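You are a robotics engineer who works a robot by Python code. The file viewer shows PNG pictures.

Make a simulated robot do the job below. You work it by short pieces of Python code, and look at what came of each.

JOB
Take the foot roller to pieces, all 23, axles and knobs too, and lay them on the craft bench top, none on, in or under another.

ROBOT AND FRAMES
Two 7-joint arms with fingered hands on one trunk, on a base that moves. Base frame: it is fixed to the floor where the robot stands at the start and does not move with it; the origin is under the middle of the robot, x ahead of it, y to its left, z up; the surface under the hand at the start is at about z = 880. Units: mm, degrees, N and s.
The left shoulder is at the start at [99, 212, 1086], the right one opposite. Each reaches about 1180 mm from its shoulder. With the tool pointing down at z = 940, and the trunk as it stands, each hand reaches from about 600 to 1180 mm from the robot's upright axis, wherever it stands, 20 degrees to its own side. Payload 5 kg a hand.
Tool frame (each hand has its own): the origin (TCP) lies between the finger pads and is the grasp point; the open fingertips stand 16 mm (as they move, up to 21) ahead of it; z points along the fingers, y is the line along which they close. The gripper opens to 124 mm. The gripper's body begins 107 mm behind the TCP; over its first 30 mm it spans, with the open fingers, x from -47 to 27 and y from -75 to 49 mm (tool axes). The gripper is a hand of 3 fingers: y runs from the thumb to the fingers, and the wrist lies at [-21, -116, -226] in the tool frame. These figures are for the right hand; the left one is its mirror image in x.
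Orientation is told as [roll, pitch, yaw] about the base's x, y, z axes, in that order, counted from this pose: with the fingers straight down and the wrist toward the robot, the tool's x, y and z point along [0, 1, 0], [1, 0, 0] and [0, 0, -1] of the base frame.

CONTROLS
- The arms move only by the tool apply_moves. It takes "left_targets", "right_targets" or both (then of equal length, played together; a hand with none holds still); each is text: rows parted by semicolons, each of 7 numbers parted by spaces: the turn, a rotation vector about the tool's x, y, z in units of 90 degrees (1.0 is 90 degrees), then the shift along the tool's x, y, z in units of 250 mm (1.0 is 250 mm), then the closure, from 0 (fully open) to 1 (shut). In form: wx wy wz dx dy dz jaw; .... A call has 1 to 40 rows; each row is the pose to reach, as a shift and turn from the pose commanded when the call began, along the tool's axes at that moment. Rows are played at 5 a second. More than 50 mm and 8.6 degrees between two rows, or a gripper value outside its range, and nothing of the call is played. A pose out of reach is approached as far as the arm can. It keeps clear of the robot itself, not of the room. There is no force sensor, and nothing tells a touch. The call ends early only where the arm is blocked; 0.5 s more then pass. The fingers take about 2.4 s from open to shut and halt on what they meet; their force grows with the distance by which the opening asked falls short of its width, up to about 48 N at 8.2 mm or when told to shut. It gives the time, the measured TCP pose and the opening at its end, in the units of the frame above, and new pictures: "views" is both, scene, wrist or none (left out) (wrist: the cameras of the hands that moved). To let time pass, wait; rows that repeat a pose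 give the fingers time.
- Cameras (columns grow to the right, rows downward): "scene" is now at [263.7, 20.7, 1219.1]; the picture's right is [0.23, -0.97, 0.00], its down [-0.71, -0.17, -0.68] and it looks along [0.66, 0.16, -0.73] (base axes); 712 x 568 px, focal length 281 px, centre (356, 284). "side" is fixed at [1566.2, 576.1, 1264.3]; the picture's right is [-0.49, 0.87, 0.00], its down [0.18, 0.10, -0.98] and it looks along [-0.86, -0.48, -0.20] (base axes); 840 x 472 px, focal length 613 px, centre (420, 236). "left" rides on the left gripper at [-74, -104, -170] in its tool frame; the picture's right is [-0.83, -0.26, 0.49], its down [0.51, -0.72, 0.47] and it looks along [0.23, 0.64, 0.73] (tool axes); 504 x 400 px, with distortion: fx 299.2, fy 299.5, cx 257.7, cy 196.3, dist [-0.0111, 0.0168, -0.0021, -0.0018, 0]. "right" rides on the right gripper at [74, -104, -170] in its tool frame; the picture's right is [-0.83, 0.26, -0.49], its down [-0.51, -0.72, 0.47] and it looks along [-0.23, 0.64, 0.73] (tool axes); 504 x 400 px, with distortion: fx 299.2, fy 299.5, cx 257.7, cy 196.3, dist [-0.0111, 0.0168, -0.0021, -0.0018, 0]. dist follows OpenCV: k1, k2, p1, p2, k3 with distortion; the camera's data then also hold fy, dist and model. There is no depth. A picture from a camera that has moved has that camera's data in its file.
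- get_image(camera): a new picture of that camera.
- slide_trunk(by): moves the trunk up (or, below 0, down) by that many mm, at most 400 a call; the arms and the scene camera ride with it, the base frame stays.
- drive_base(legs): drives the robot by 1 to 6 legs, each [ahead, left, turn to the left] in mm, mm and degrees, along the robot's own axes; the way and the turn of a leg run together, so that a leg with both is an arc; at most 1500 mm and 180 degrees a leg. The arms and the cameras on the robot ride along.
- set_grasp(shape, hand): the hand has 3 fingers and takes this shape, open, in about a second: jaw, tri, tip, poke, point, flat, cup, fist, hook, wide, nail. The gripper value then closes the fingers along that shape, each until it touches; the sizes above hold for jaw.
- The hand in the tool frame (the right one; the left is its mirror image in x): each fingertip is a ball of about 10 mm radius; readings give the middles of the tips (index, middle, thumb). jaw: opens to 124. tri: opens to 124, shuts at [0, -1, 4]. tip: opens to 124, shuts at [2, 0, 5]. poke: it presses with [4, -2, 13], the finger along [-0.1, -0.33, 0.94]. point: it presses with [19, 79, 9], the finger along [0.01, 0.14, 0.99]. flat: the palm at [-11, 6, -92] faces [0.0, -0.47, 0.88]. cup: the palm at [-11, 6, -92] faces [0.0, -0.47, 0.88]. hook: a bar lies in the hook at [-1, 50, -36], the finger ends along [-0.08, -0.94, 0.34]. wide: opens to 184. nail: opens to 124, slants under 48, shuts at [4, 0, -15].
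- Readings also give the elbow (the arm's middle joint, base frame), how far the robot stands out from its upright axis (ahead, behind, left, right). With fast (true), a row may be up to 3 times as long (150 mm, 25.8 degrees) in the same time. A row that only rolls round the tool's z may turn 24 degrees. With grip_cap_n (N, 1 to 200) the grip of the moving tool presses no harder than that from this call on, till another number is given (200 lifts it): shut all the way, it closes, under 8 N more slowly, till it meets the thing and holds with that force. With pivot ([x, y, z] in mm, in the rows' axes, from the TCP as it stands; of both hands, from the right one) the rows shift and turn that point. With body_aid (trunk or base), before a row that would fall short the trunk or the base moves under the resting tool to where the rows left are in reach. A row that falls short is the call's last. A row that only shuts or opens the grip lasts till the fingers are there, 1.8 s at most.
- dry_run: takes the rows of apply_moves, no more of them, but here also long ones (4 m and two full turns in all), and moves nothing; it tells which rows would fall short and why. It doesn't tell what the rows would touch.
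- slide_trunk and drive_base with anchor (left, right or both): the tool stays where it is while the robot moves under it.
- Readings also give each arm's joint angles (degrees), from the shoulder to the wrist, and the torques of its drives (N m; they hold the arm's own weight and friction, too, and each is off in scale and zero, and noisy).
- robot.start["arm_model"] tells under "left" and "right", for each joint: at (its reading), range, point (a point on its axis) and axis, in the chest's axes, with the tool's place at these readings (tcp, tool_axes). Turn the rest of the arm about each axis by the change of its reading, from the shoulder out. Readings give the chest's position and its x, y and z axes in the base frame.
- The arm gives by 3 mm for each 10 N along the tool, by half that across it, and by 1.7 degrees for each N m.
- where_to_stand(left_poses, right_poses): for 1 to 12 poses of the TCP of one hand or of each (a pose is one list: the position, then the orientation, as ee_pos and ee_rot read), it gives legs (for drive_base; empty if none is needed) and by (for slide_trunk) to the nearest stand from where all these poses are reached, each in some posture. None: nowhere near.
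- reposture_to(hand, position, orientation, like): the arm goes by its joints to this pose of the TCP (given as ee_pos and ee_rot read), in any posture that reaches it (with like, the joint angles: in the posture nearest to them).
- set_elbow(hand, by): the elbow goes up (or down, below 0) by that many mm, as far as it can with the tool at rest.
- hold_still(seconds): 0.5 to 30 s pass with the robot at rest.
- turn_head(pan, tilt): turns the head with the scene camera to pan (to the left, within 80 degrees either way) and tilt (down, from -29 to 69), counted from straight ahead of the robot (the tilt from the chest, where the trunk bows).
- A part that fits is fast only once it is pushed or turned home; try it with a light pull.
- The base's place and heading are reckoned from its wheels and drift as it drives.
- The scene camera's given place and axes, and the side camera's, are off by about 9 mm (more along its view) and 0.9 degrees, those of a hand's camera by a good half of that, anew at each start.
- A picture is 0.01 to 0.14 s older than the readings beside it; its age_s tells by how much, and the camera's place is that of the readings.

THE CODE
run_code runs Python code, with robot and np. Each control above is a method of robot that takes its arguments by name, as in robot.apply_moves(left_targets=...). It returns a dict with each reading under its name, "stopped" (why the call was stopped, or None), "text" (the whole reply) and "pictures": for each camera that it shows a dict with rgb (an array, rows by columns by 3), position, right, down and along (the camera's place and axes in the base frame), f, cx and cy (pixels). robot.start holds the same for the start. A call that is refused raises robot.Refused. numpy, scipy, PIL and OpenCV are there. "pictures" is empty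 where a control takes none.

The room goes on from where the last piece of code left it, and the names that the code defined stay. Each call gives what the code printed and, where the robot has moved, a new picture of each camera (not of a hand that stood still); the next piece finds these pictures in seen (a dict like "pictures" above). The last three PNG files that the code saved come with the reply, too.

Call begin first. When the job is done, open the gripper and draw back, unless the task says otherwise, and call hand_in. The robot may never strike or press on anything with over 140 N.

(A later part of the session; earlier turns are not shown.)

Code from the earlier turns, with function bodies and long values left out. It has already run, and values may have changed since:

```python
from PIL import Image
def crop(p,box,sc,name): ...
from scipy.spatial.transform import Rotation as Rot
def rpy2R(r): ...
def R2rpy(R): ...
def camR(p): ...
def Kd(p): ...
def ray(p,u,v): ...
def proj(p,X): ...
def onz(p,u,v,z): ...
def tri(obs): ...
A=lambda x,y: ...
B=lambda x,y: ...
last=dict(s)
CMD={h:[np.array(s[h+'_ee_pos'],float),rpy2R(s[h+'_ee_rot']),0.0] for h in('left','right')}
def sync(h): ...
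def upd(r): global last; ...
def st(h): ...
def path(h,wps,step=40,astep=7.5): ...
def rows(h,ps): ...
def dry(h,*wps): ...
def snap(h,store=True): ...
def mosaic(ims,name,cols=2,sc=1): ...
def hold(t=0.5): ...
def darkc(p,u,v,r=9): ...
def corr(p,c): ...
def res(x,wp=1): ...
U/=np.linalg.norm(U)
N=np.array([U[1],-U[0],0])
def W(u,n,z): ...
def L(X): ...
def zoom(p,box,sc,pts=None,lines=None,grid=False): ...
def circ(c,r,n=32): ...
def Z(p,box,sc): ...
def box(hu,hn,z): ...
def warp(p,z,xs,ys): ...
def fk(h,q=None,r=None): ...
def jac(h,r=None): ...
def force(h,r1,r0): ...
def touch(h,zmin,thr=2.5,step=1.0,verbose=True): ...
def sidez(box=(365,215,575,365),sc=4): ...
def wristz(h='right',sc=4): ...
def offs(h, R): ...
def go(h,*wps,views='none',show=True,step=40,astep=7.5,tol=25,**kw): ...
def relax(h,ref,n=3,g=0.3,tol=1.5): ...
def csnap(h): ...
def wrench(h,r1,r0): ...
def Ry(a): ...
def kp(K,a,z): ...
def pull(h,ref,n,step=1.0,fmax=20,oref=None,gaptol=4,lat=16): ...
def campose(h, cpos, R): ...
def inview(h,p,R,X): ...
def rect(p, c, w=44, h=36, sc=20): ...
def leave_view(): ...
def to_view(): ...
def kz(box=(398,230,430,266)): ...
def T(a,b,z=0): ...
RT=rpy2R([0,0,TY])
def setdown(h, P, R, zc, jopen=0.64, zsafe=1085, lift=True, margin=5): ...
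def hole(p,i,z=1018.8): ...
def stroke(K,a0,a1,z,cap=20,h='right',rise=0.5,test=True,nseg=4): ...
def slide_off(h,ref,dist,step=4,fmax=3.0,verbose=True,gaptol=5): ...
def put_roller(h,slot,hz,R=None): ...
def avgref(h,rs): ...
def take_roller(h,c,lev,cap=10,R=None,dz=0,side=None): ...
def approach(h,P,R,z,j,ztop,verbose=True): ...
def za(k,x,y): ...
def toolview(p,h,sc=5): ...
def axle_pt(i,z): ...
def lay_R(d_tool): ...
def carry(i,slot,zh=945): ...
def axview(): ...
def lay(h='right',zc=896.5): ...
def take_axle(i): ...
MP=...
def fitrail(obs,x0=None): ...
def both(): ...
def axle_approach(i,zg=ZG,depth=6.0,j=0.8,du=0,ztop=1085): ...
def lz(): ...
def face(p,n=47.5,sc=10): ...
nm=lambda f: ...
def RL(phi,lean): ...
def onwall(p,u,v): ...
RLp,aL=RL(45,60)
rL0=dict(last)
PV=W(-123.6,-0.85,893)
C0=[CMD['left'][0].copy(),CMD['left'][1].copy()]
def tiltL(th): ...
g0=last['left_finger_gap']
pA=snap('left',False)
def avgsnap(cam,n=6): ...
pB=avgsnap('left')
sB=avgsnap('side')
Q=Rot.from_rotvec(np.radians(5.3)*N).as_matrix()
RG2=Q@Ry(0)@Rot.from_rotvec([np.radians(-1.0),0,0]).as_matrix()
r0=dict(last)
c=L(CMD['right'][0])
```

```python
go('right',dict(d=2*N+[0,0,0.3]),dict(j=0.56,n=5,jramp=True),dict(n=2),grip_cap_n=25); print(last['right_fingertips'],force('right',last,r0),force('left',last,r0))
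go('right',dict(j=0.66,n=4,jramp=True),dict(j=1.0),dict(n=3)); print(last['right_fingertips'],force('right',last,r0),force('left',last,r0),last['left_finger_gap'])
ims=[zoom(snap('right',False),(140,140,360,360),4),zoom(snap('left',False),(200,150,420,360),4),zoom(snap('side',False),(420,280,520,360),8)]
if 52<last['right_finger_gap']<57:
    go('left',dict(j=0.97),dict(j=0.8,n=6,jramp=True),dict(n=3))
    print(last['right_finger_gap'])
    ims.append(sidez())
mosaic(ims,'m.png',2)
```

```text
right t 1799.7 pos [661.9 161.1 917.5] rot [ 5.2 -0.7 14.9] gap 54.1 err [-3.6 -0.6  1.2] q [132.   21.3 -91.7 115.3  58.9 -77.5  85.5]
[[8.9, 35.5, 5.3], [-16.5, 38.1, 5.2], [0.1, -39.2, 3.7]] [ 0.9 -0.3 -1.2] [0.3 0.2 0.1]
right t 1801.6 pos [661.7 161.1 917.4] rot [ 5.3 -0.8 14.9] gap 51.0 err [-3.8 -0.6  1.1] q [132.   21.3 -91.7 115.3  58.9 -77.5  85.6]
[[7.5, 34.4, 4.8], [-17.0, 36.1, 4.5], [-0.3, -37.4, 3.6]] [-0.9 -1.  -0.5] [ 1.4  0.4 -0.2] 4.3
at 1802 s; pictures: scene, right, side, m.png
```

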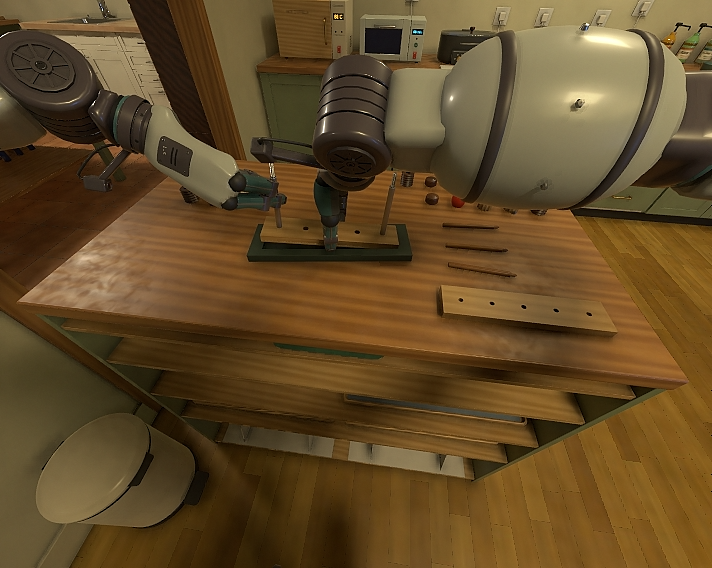

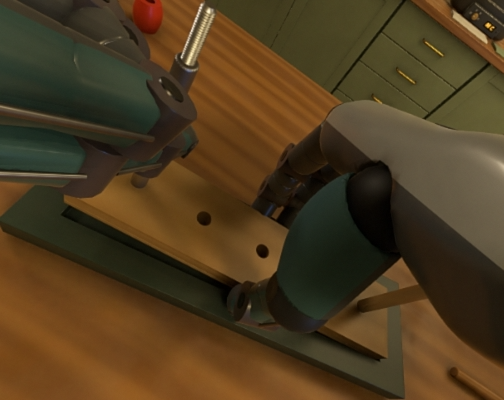

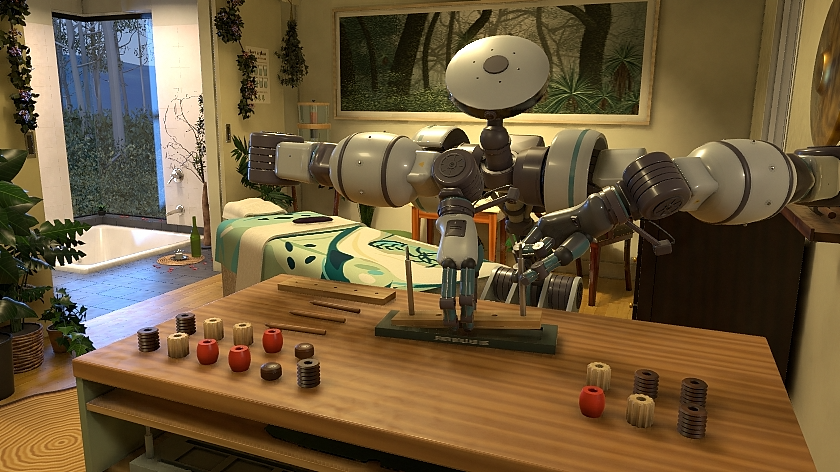

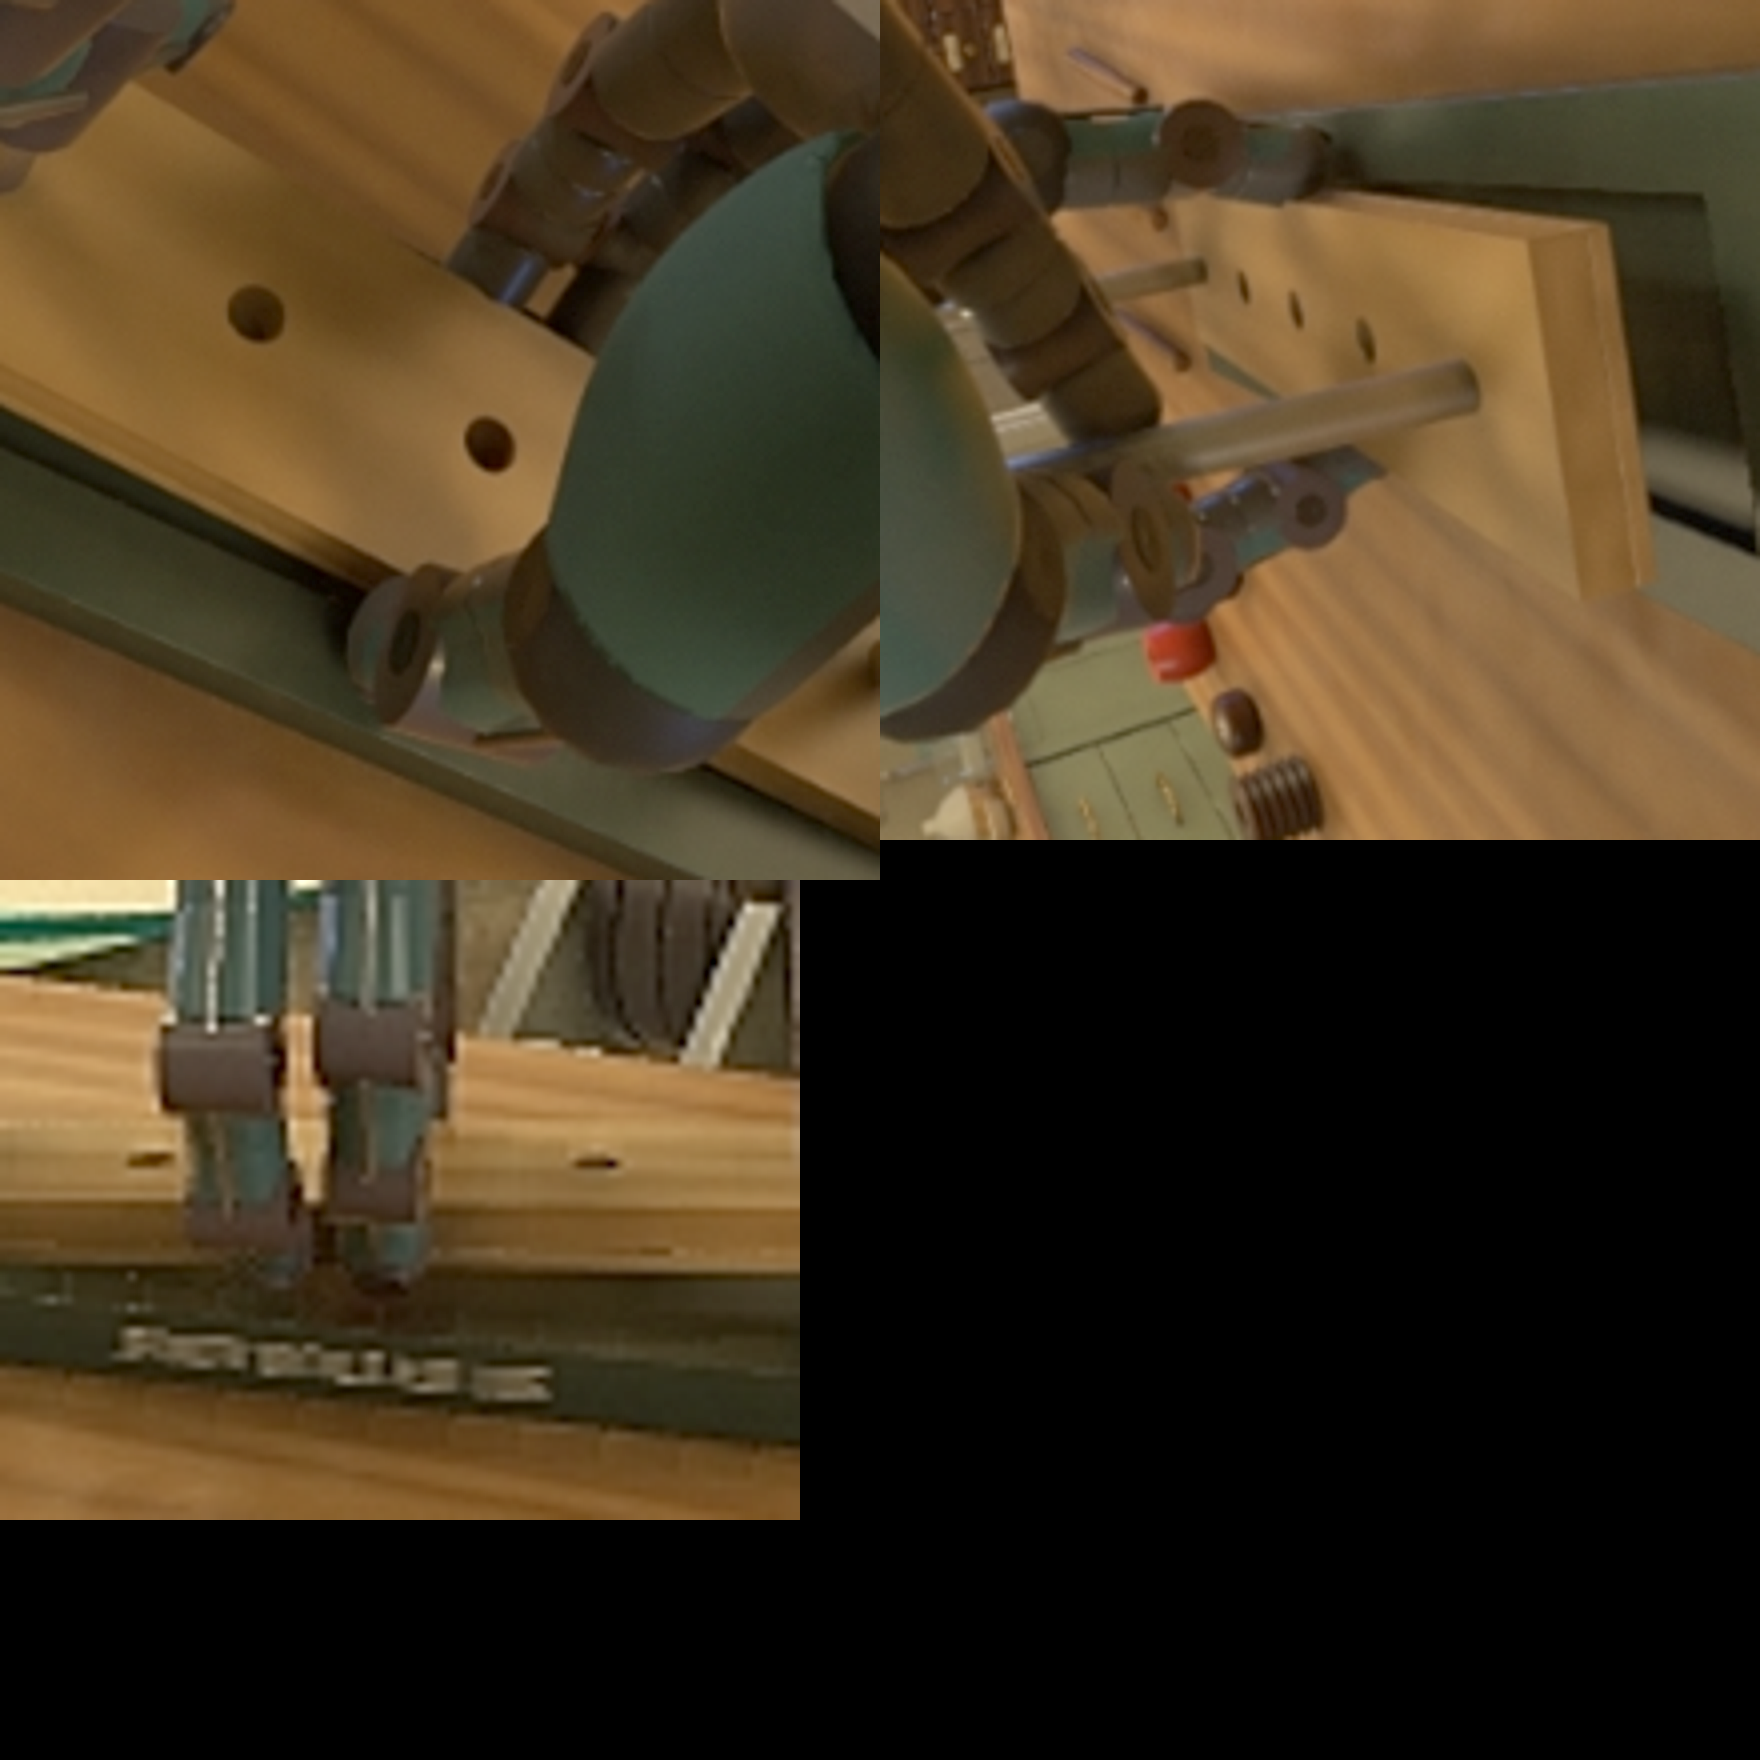

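```python
go('left',dict(j=0.97),dict(j=0.8,n=6,jramp=True),dict(n=3))
print(last['right_finger_gap'])
go('left',dict(d=-30*aL,step=6),dict(d=-45*aL+25*U,step=15))
print(last['right_finger_gap'])
pR=CMD['right'][0].copy()
go('right',dict(p=pR+[0,0,2],R=Ry(0)@Rot.from_rotvec([np.radians(-1.0),0,0]).as_matrix(),astep=1,step=1),show=False); print(last['right_finger_gap'],force('right',last,r0))
go('right',dict(d=[0,0,12],step=2)); print(last['right_finger_gap'],force('right',last,r0),last['right_fingertips'])
hold(2); print(last['right_finger_gap'])
mosaic([zoom(snap('right',False),(0,0,420,400),2),sidez()],'m.png',2)
```

```text
left t 1804.8 pos [636.8 247.7 993.6] rot [  56.1    3.7 -120.4] gap 22.1 err [-0.7  0.3  1.3] q [ -10.5   97.4   49.3  124.3  139.7  -41.4 -123.2]
50.7
left t 1807.3 pos [565.5 310.9 994.8] rot [  56.3    3.7 -120.5] gap 22.1 err [-0.8  1.6  2.5] q [  -5.6   81.3   51.9  128.2  133.3  -55.9 -119.4]
50.7
50.8 [-0.2 -0.4 -2.6]
right t 1811.0 pos [663.4 161.3 933. ] rot [ 0.1 -0.7 14.9] gap 50.8 err [-2.1 -0.4  2.7] q [135.3  19.  -92.4 114.1  61.2 -81.2  83.7]
50.8 [ 0.5 -0.1 -3.1] [[9.0, 34.5, 5.0], [-15.1, 36.9, 3.7], [0.1, -37.1, 3.1]]
50.4
at 1813 s; pictures: scene, right, left, side, m.png
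```

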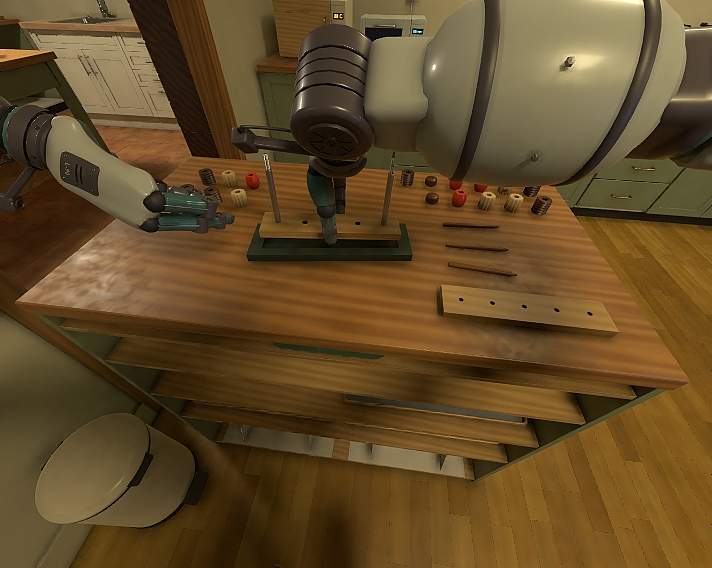

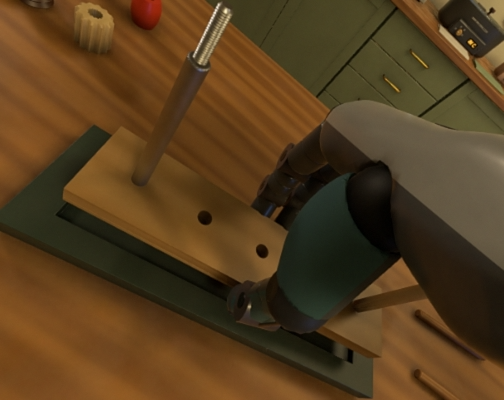

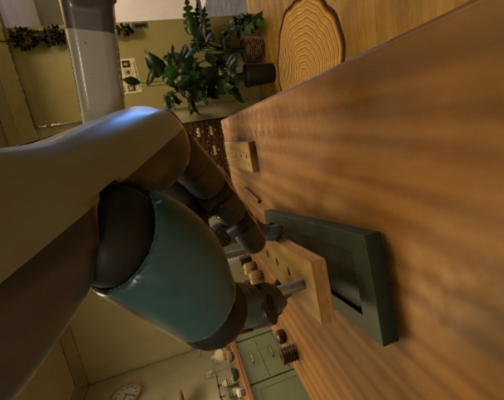

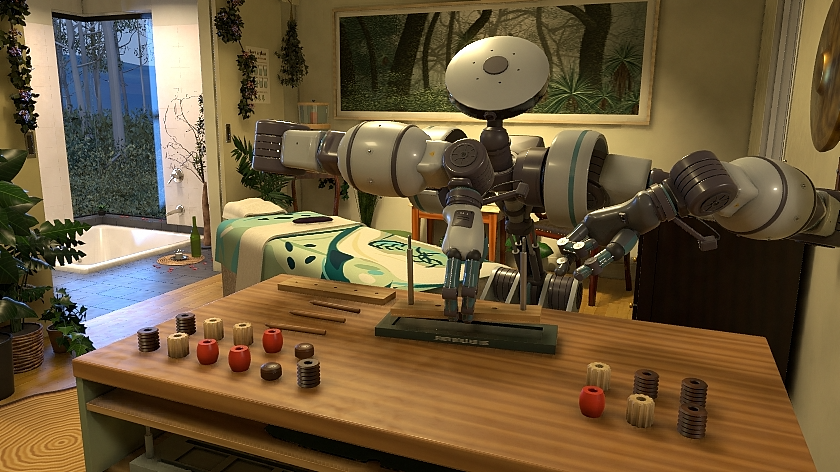

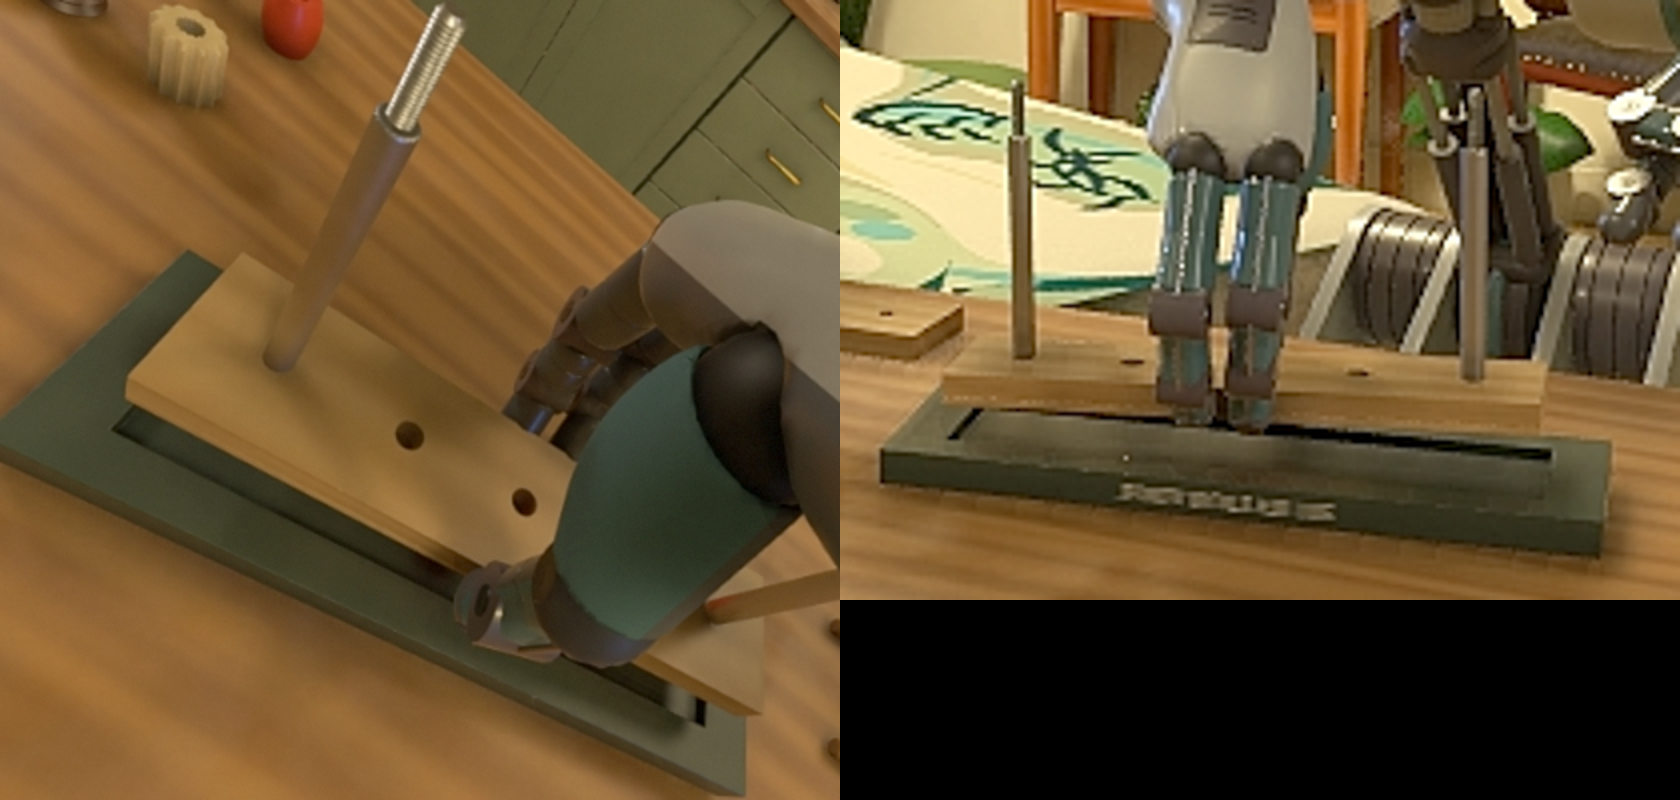

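```python
Rr0=CMD['right'][1].copy()
def tiltU(th): return Rot.from_rotvec(np.radians(-th)*U).as_matrix()@Rr0
print(tiltU(45)[:,2])
dry('right',dict(p=W(0,0,1000)),dict(p=W(0,10,1020),R=tiltU(50)))
go('left',dict(d=60*U+[0,0,20],step=20))
go('right',dict(j=1.0),grip_cap_n=32,show=False)
go('right',dict(p=W(-1,2,1000),step=12)); print(last['right_fingertips'])
pg=snap('right',False)
go('right',dict(p=W(-1,10,1020),R=tiltU(25),astep=3)); print(fk('right')[2][3:],last['right_fingertips'])
mosaic([zoom(pg,(0,0,420,400),2),zoom(snap('right',False),(0,0,420,400),2)],'m.png',2)
```

```text
[ 0.7  0.2 -0.7]
every row is in reach
right fingertips at the last pose, as now bent (base frame): [[692.0, 180.0, 1045.0], [698.0, 157.0, 1046.0], [650.0, 159.0, 990.0]]
left t 1814.2 pos [ 549.5  368.5 1012.9] rot [  56.2    3.7 -120.4] gap 22.0 err [-1.4  1.2  0.6] q [  -5.    76.1   57.2  124.2  135.   -66.3 -121. ]
right t 1816.6 pos [ 663.4  159.4 1000.9] rot [ 0.  -0.7 14.9] gap 49.0 err [-0.2 -3.   0.9] q [139.5  19.1 -88.4 112.4  67.5 -83.6  80.5]
[[9.1, 35.3, 5.1], [-15.9, 36.1, 4.1], [-0.3, -36.0, 4.0]]
right t 1818.8 pos [ 669.   164.1 1022. ] rot [  0.  -25.9  14.9] gap 48.8 err [-2.3 -0.3  2. ] q [139.8  20.5 -93.5 124.4  39.  -85.2  94.7]
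[[ 542.  -345.1 1215.5]
 [ 544.9 -199.6 1207.6]
 [ 478.6   91.5 1175. ]
 [ 525.9  104.2 1149.8]] [[9.1, 35.3, 5.1], [-15.9, 36.1, 4.1], [-0.3, -36.0, 4.0]]
at 1819 s; pictures: scene, right, left, side, m.png
```

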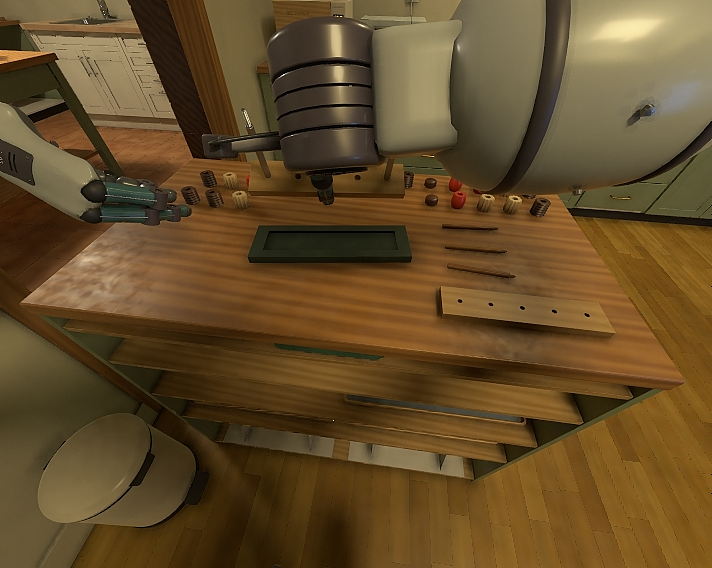

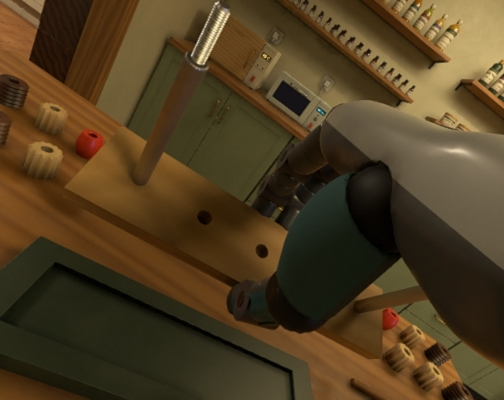

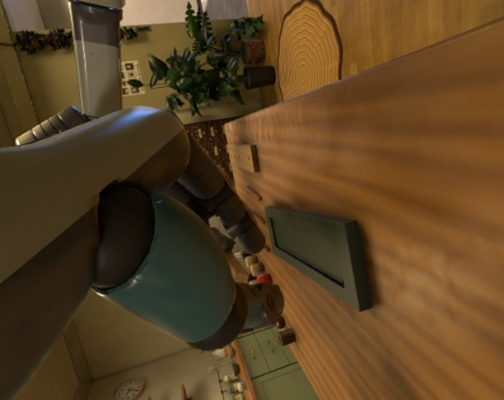

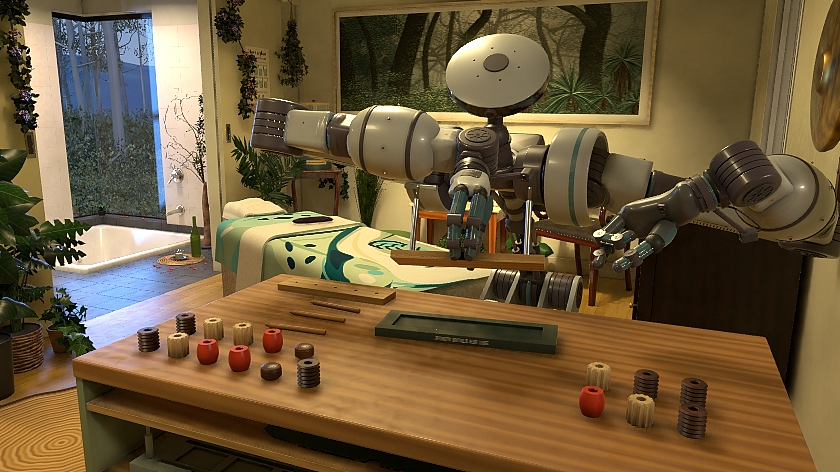

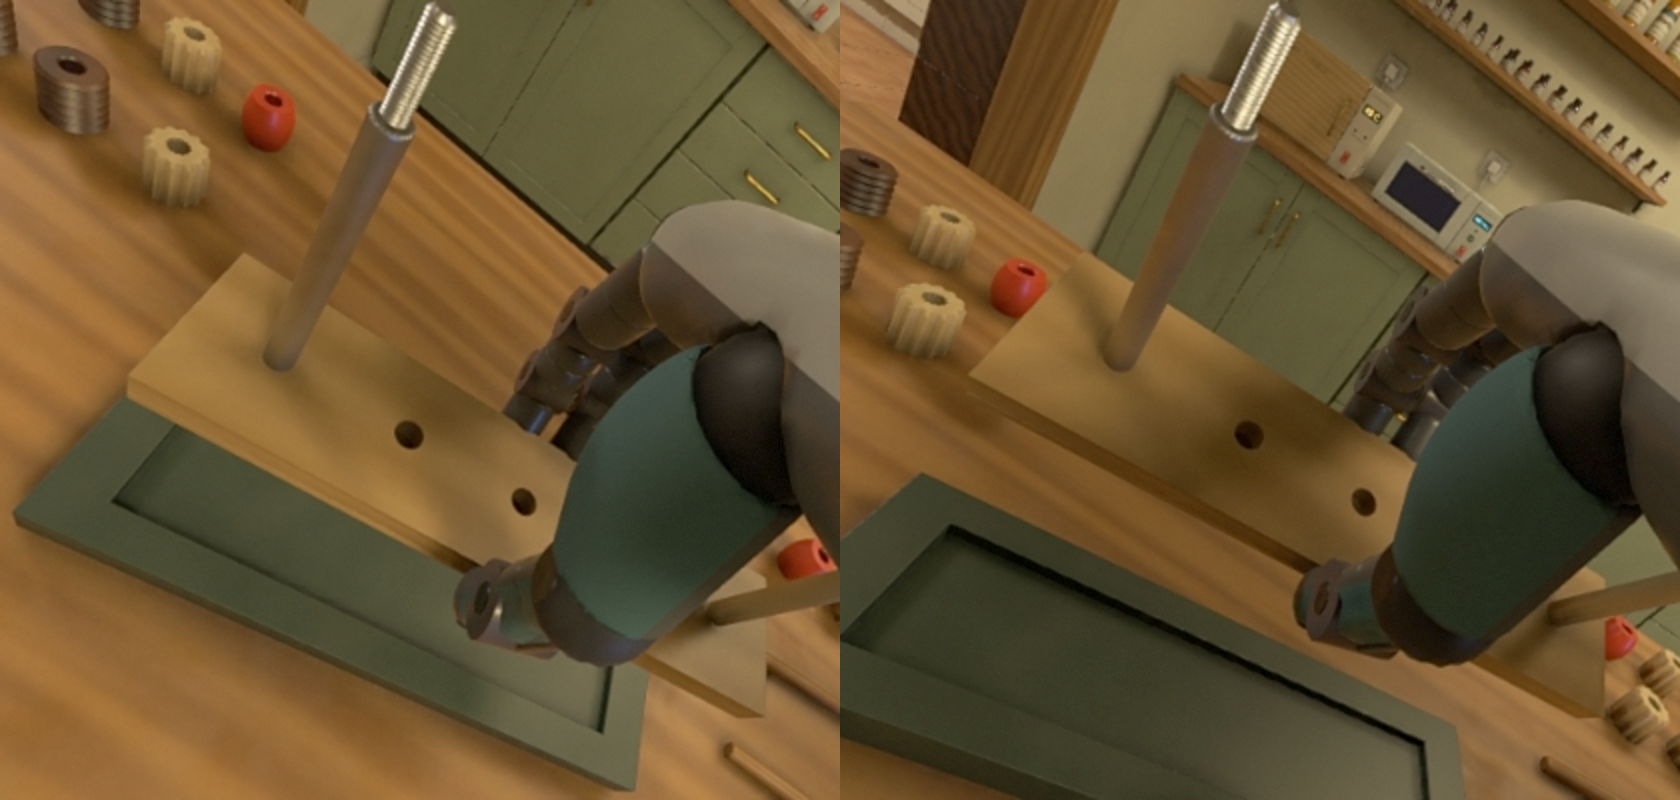

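```python
go('right',dict(p=W(-1,40,1035),R=tiltU(50),astep=3,step=10)); print(fk('right')[2][3:],last['right_fingertips'])
sB=avgsnap('side')
Image.fromarray(zoom(sB,(360,190,570,300),8)).save('s.png')
```

```text
right t 1821.0 pos [ 698.7  170.6 1037.8] rot [ -0.2 -50.7  15.2] gap 48.7 err [-1.6 -1.5  2.8] q [ 138.5   19.1 -103.1  127.4    7.   -90.7  104.2]
[[ 549.8 -334.9 1197.1]
 [ 545.5 -192.7 1164.9]
 [ 463.7   86.5 1090.6]
 [ 516.8  100.8 1088.6]] [[9.1, 35.3, 5.1], [-15.9, 36.1, 4.1], [-0.1, -37.1, 4.5]]
at 1821 s; pictures: scene, right, side, s.png
```

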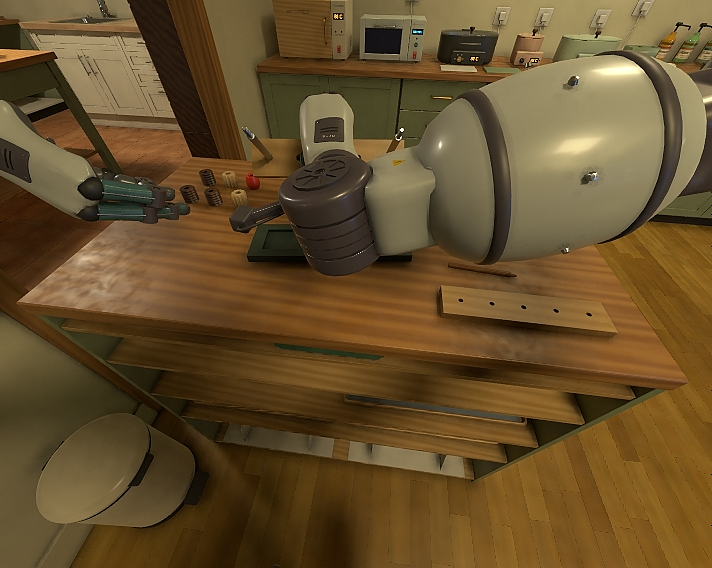

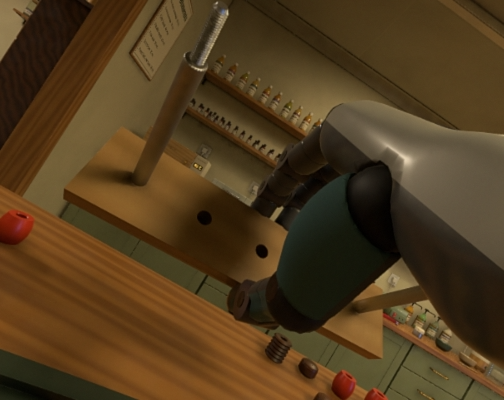

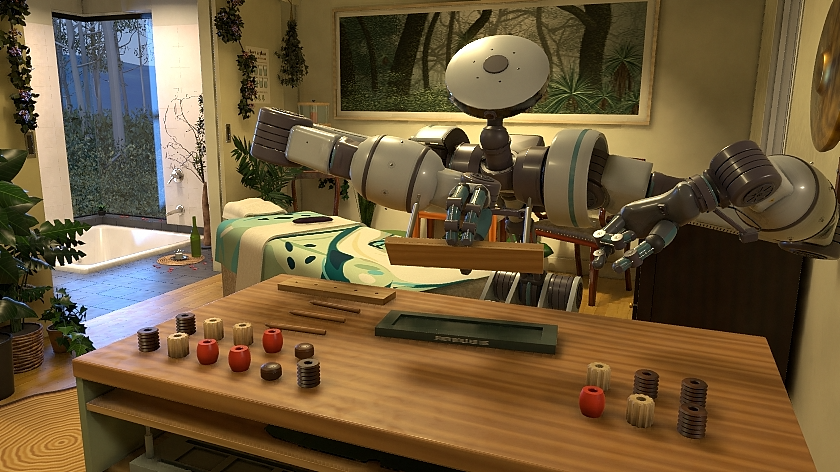

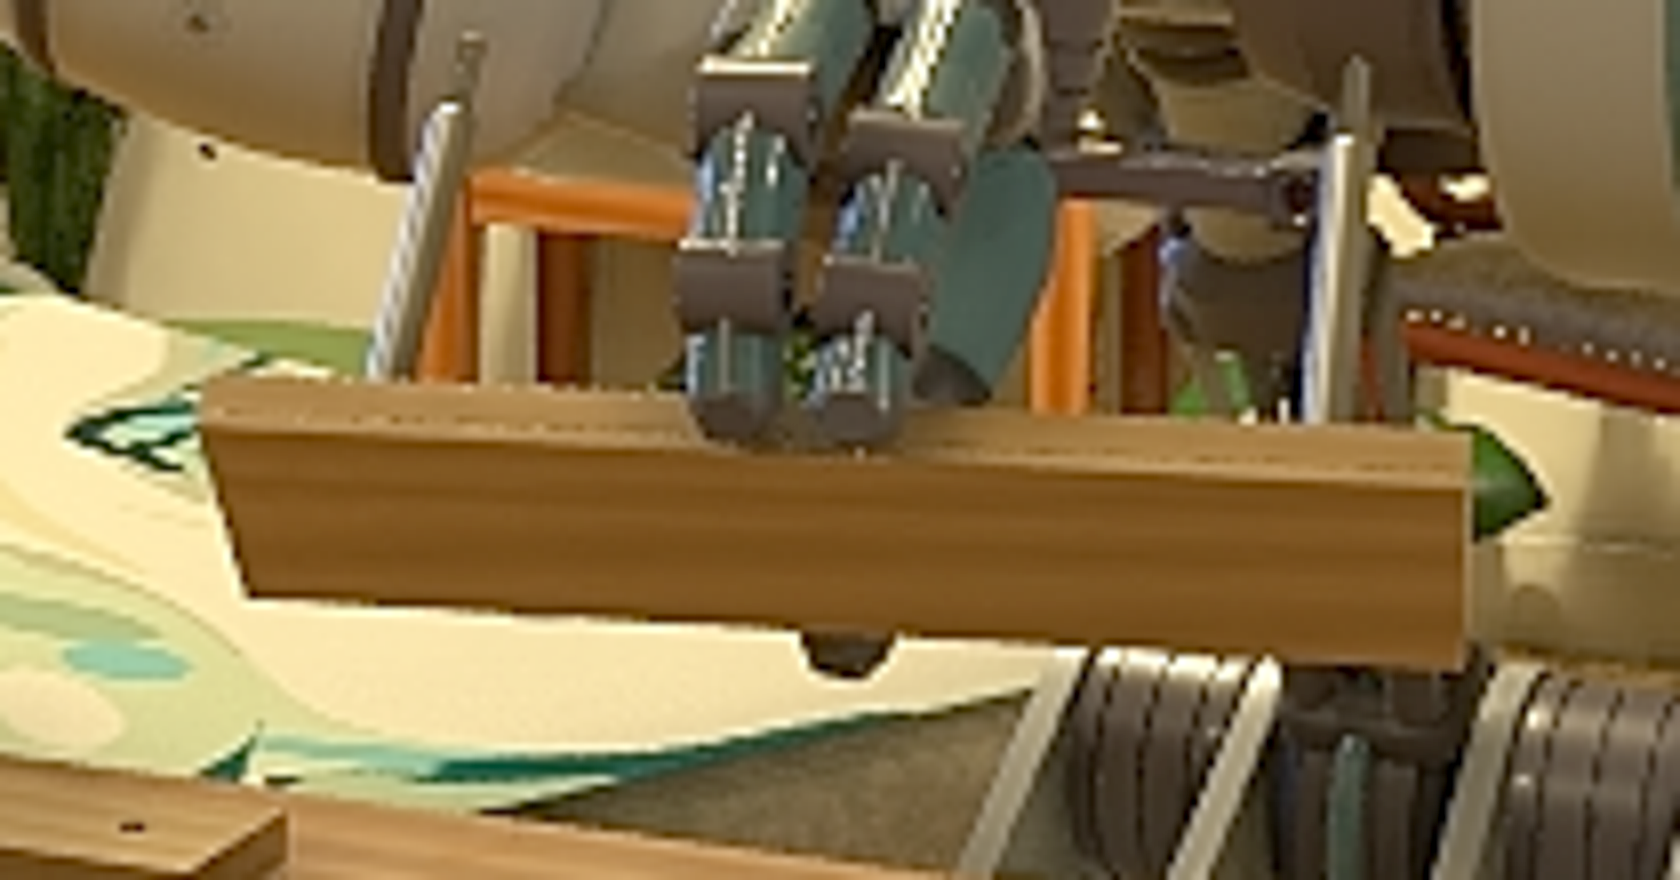

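```python
go('right',dict(p=W(-1,10,1020),R=tiltU(22),astep=3,step=10),dict(p=W(-1,5,990),R=Rr0,astep=3,step=10),show=False)
p=csnap('right'); print(MP.keys())
Image.fromarray(zoom(p,(0,0,420,400),3)).save('r.png')
Tc=T(335,545,0); print(Tc)
dry('right',dict(p=Tc+[0,0,980],R=RT),dict(p=Tc+[0,0,897]))
```

```text
dict_keys(['rodR', 'rodL', 'h3', 'a2', 'a1', 'tipL', 'tipR', 'shR', 'shL', 'farR', 'farRb', 'farLb', 'nearL', 'nearLb'])
[792.8 213.8   0. ]
every row is in reach
right fingertips at the last pose, as now bent (base frame): [[825.0, 225.0, 893.0], [828.0, 201.0, 894.0], [755.0, 208.0, 894.0]]
at 1825 s; pictures: scene, right, side, r.png
```

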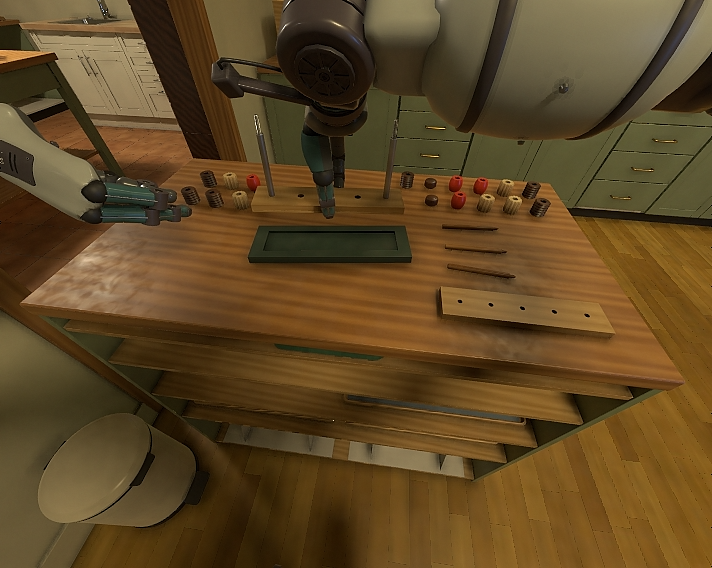

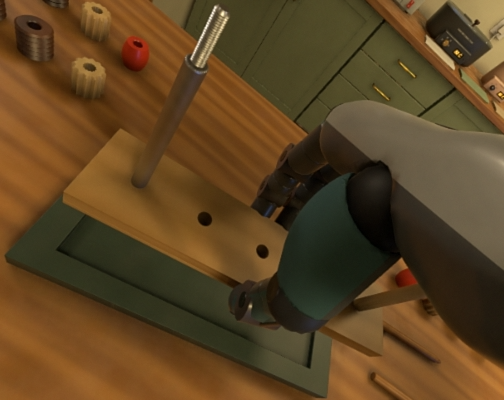

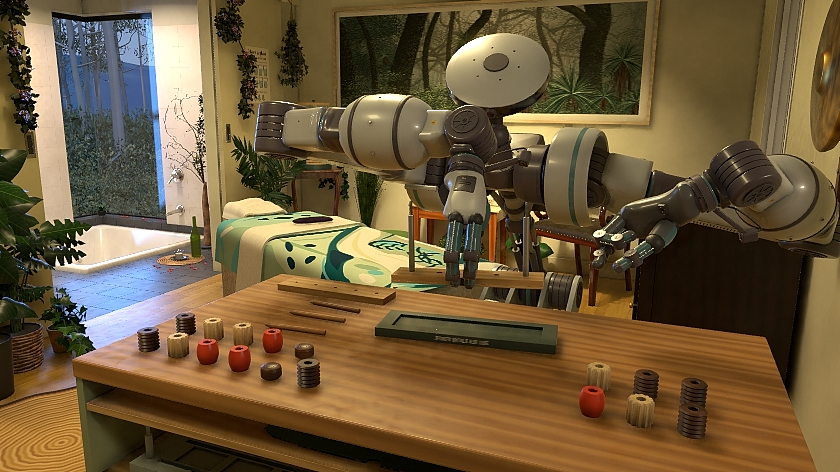

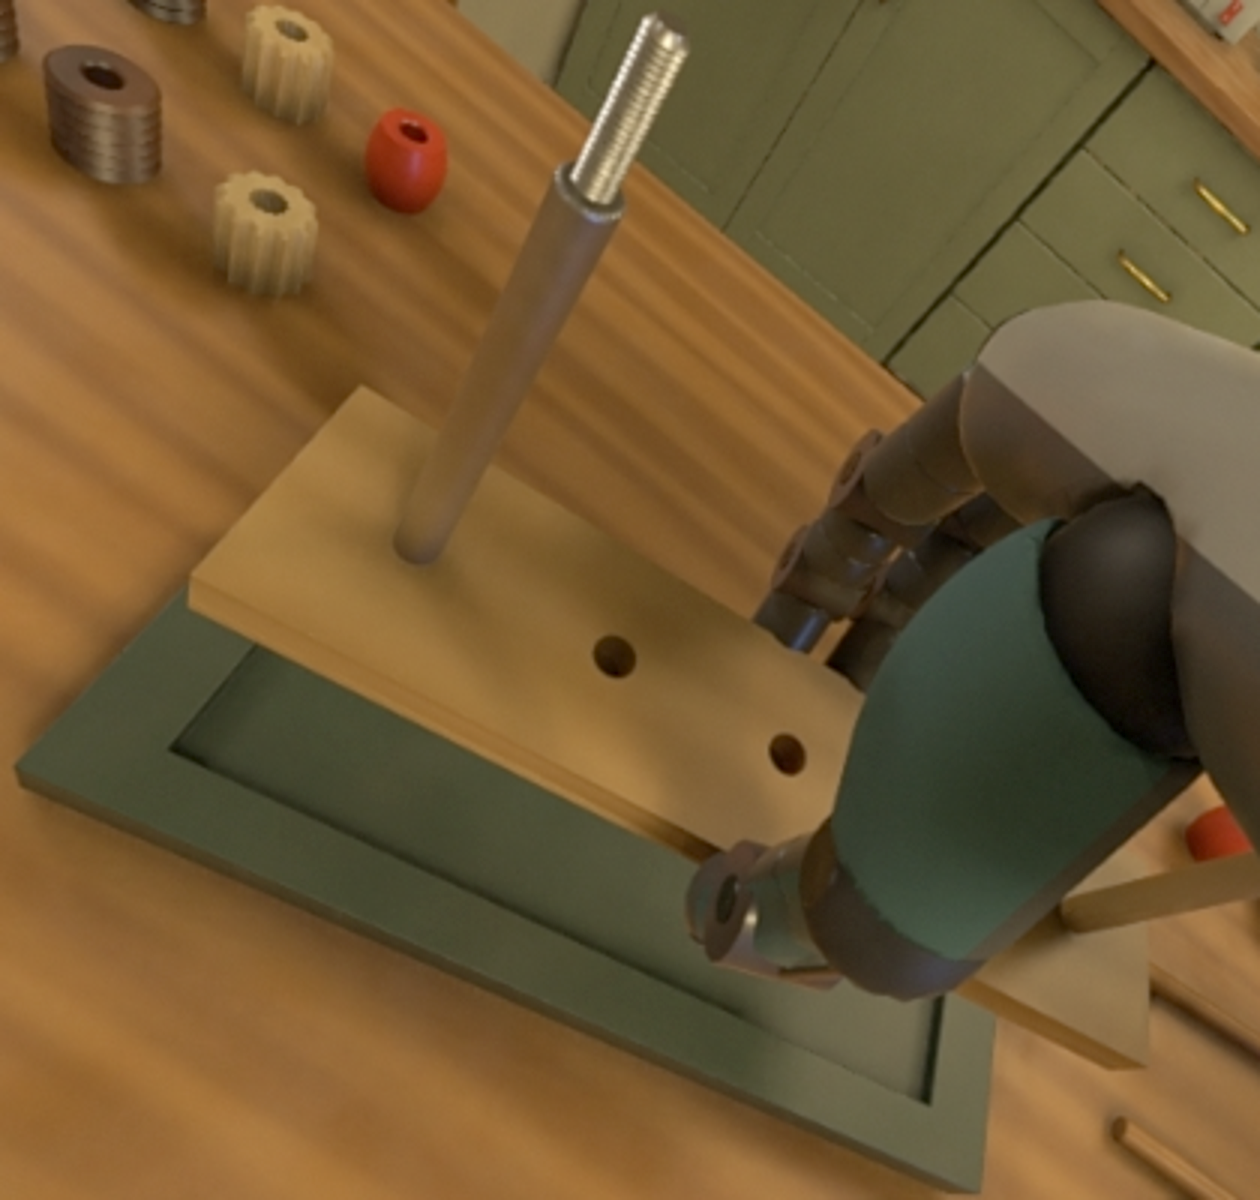

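```python
print(MP)
MP.update(h1=np.array([47.7,0,0]),h2=np.array([0,0,0.]),nearRb=np.array([-123.6,-27.6,-14]),farL=np.array([123.6,27.6,0]))
f3=lambda x,y:((x+0.5)/3-0.5,(y+0.5)/3-0.5)
obs=[(k,(p,*f3(*v))) for k,v in dict(rodL=(421,543),shL=(589,192),h1=(615,657),h2=(787,754),nearL=(190,577),nearLb=(189,608),rodR=(1076,914),nearRb=(1113,1069),farL=(361,385)).items()]
x=fitrail(obs,[0,5,990,0,0,0]); print(L(last['right_ee_pos']),last['right_ee_rot'])
```

```text
{'rodR': [-95.3, 0, 0], 'rodL': [95.3, 0, 0], 'h3': [-47.6, 0, 0], 'a2': [0, 0, 0], 'a1': [47.6, 0, 0], 'tipL': [95.3, 0, 119.5], 'tipR': [-95.3, 0, 119.5], 'shR': [-95.3, 0, 97], 'shL': [95.3, 0, 97], 'farR': [-123.6, 27.6, 0], 'farRb': [-123.6, 27.6, -14], 'farLb': [123.6, 27.6, -14], 'nearL': [123.6, -27.6, 0], 'nearLb': [123.6, -27.6, -14]}
pose [ -1.8   1.8 992.6   2.2  -2.2  -1.4] res [-1.4  1.  -0.2 -0.3  0.4  0.3  1.2  0.5  0.9 -0.9  0.3 -0.4  1.   0.8 -1.3 -0.9 -0.8  0.3]
  bottom corner [122.9  26.8 984.4]
  bottom corner [121.6 -28.3 982.3]
  bottom corner [-124.1   33.   974.9]
  bottom corner [-125.4  -22.2  972.8]
[ -0.4   2.9 990.5] [0.1, -0.8, 14.8]
at 1825 s; pictures: none, as the robot has not moved
```

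```python
rv=lambda ax,d:Rot.from_rotvec(np.radians(d)*np.array(ax,float)).as_matrix()
Rset=rv([0,0,1],-10.5)@rv(N,-2.2)@rv(U,1.4)@Rr0
print((rv(U,1.4)@N)[2],(rv(N,-2.2)@U)[2])
go('right',dict(p=Tc+[0,0,975],R=Rset,step=20,astep=3),dict(p=Tc+[0,0,915],step=12),dict(d=[0,0,-8],step=3),dict(d=[0,0,-4],step=1.5))
r0=dict(last)
ok=touch('right',890,thr=4.0,step=1.0)
print(fk('right')[2][3:,2])
mosaic([zoom(snap('right',False),(0,0,420,400),2),zoom(snap('side',False),(330,240,560,400),4)],'m.png',2)
```

```text
-0.024432178152653153 -0.03838780908751994
right t 1828.9 pos [791.7 214.9 904. ] rot [-2.5  0.6  4.4] gap 48.7 err [-1.1  1.1  1. ] q [132.3   7.  -95.3  88.2  60.8 -80.5  79.8]
  z 902.0 [790.3, 212.7, 903.7] [ 0.8 -0.4 -0. ] 48.7
  z 901.0 [790.5, 210.6, 903.0] [ 1.  -0.4 -0.2] 48.7
  z 900.0 [791.0, 213.5, 900.0] [ 0.7 -0.1 -0.5] 48.7
  z 899.0 [791.2, 213.5, 900.1] [-0.7 -0.7  0.8] 48.7
  z 898.0 [792.4, 212.4, 898.4] [ 0.  -0.4  0.5] 48.7
  z 897.0 [791.6, 211.5, 895.5] [ 0.8 -0.3 -0.2] 48.7
  z 896.0 [791.9, 212.5, 897.4] [ 0.2  0.  -0. ] 48.7
  z 895.0 [791.2, 211.1, 896.1] [-0.3 -0.4  2.5] 48.7
  z 894.0 [790.8, 211.1, 895.8] [ 1.2 -0.   5.2] 48.7
[1157.5 1149.8 1123.8 1079.7]
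at 1834 s; pictures: scene, right, side, m.png
```

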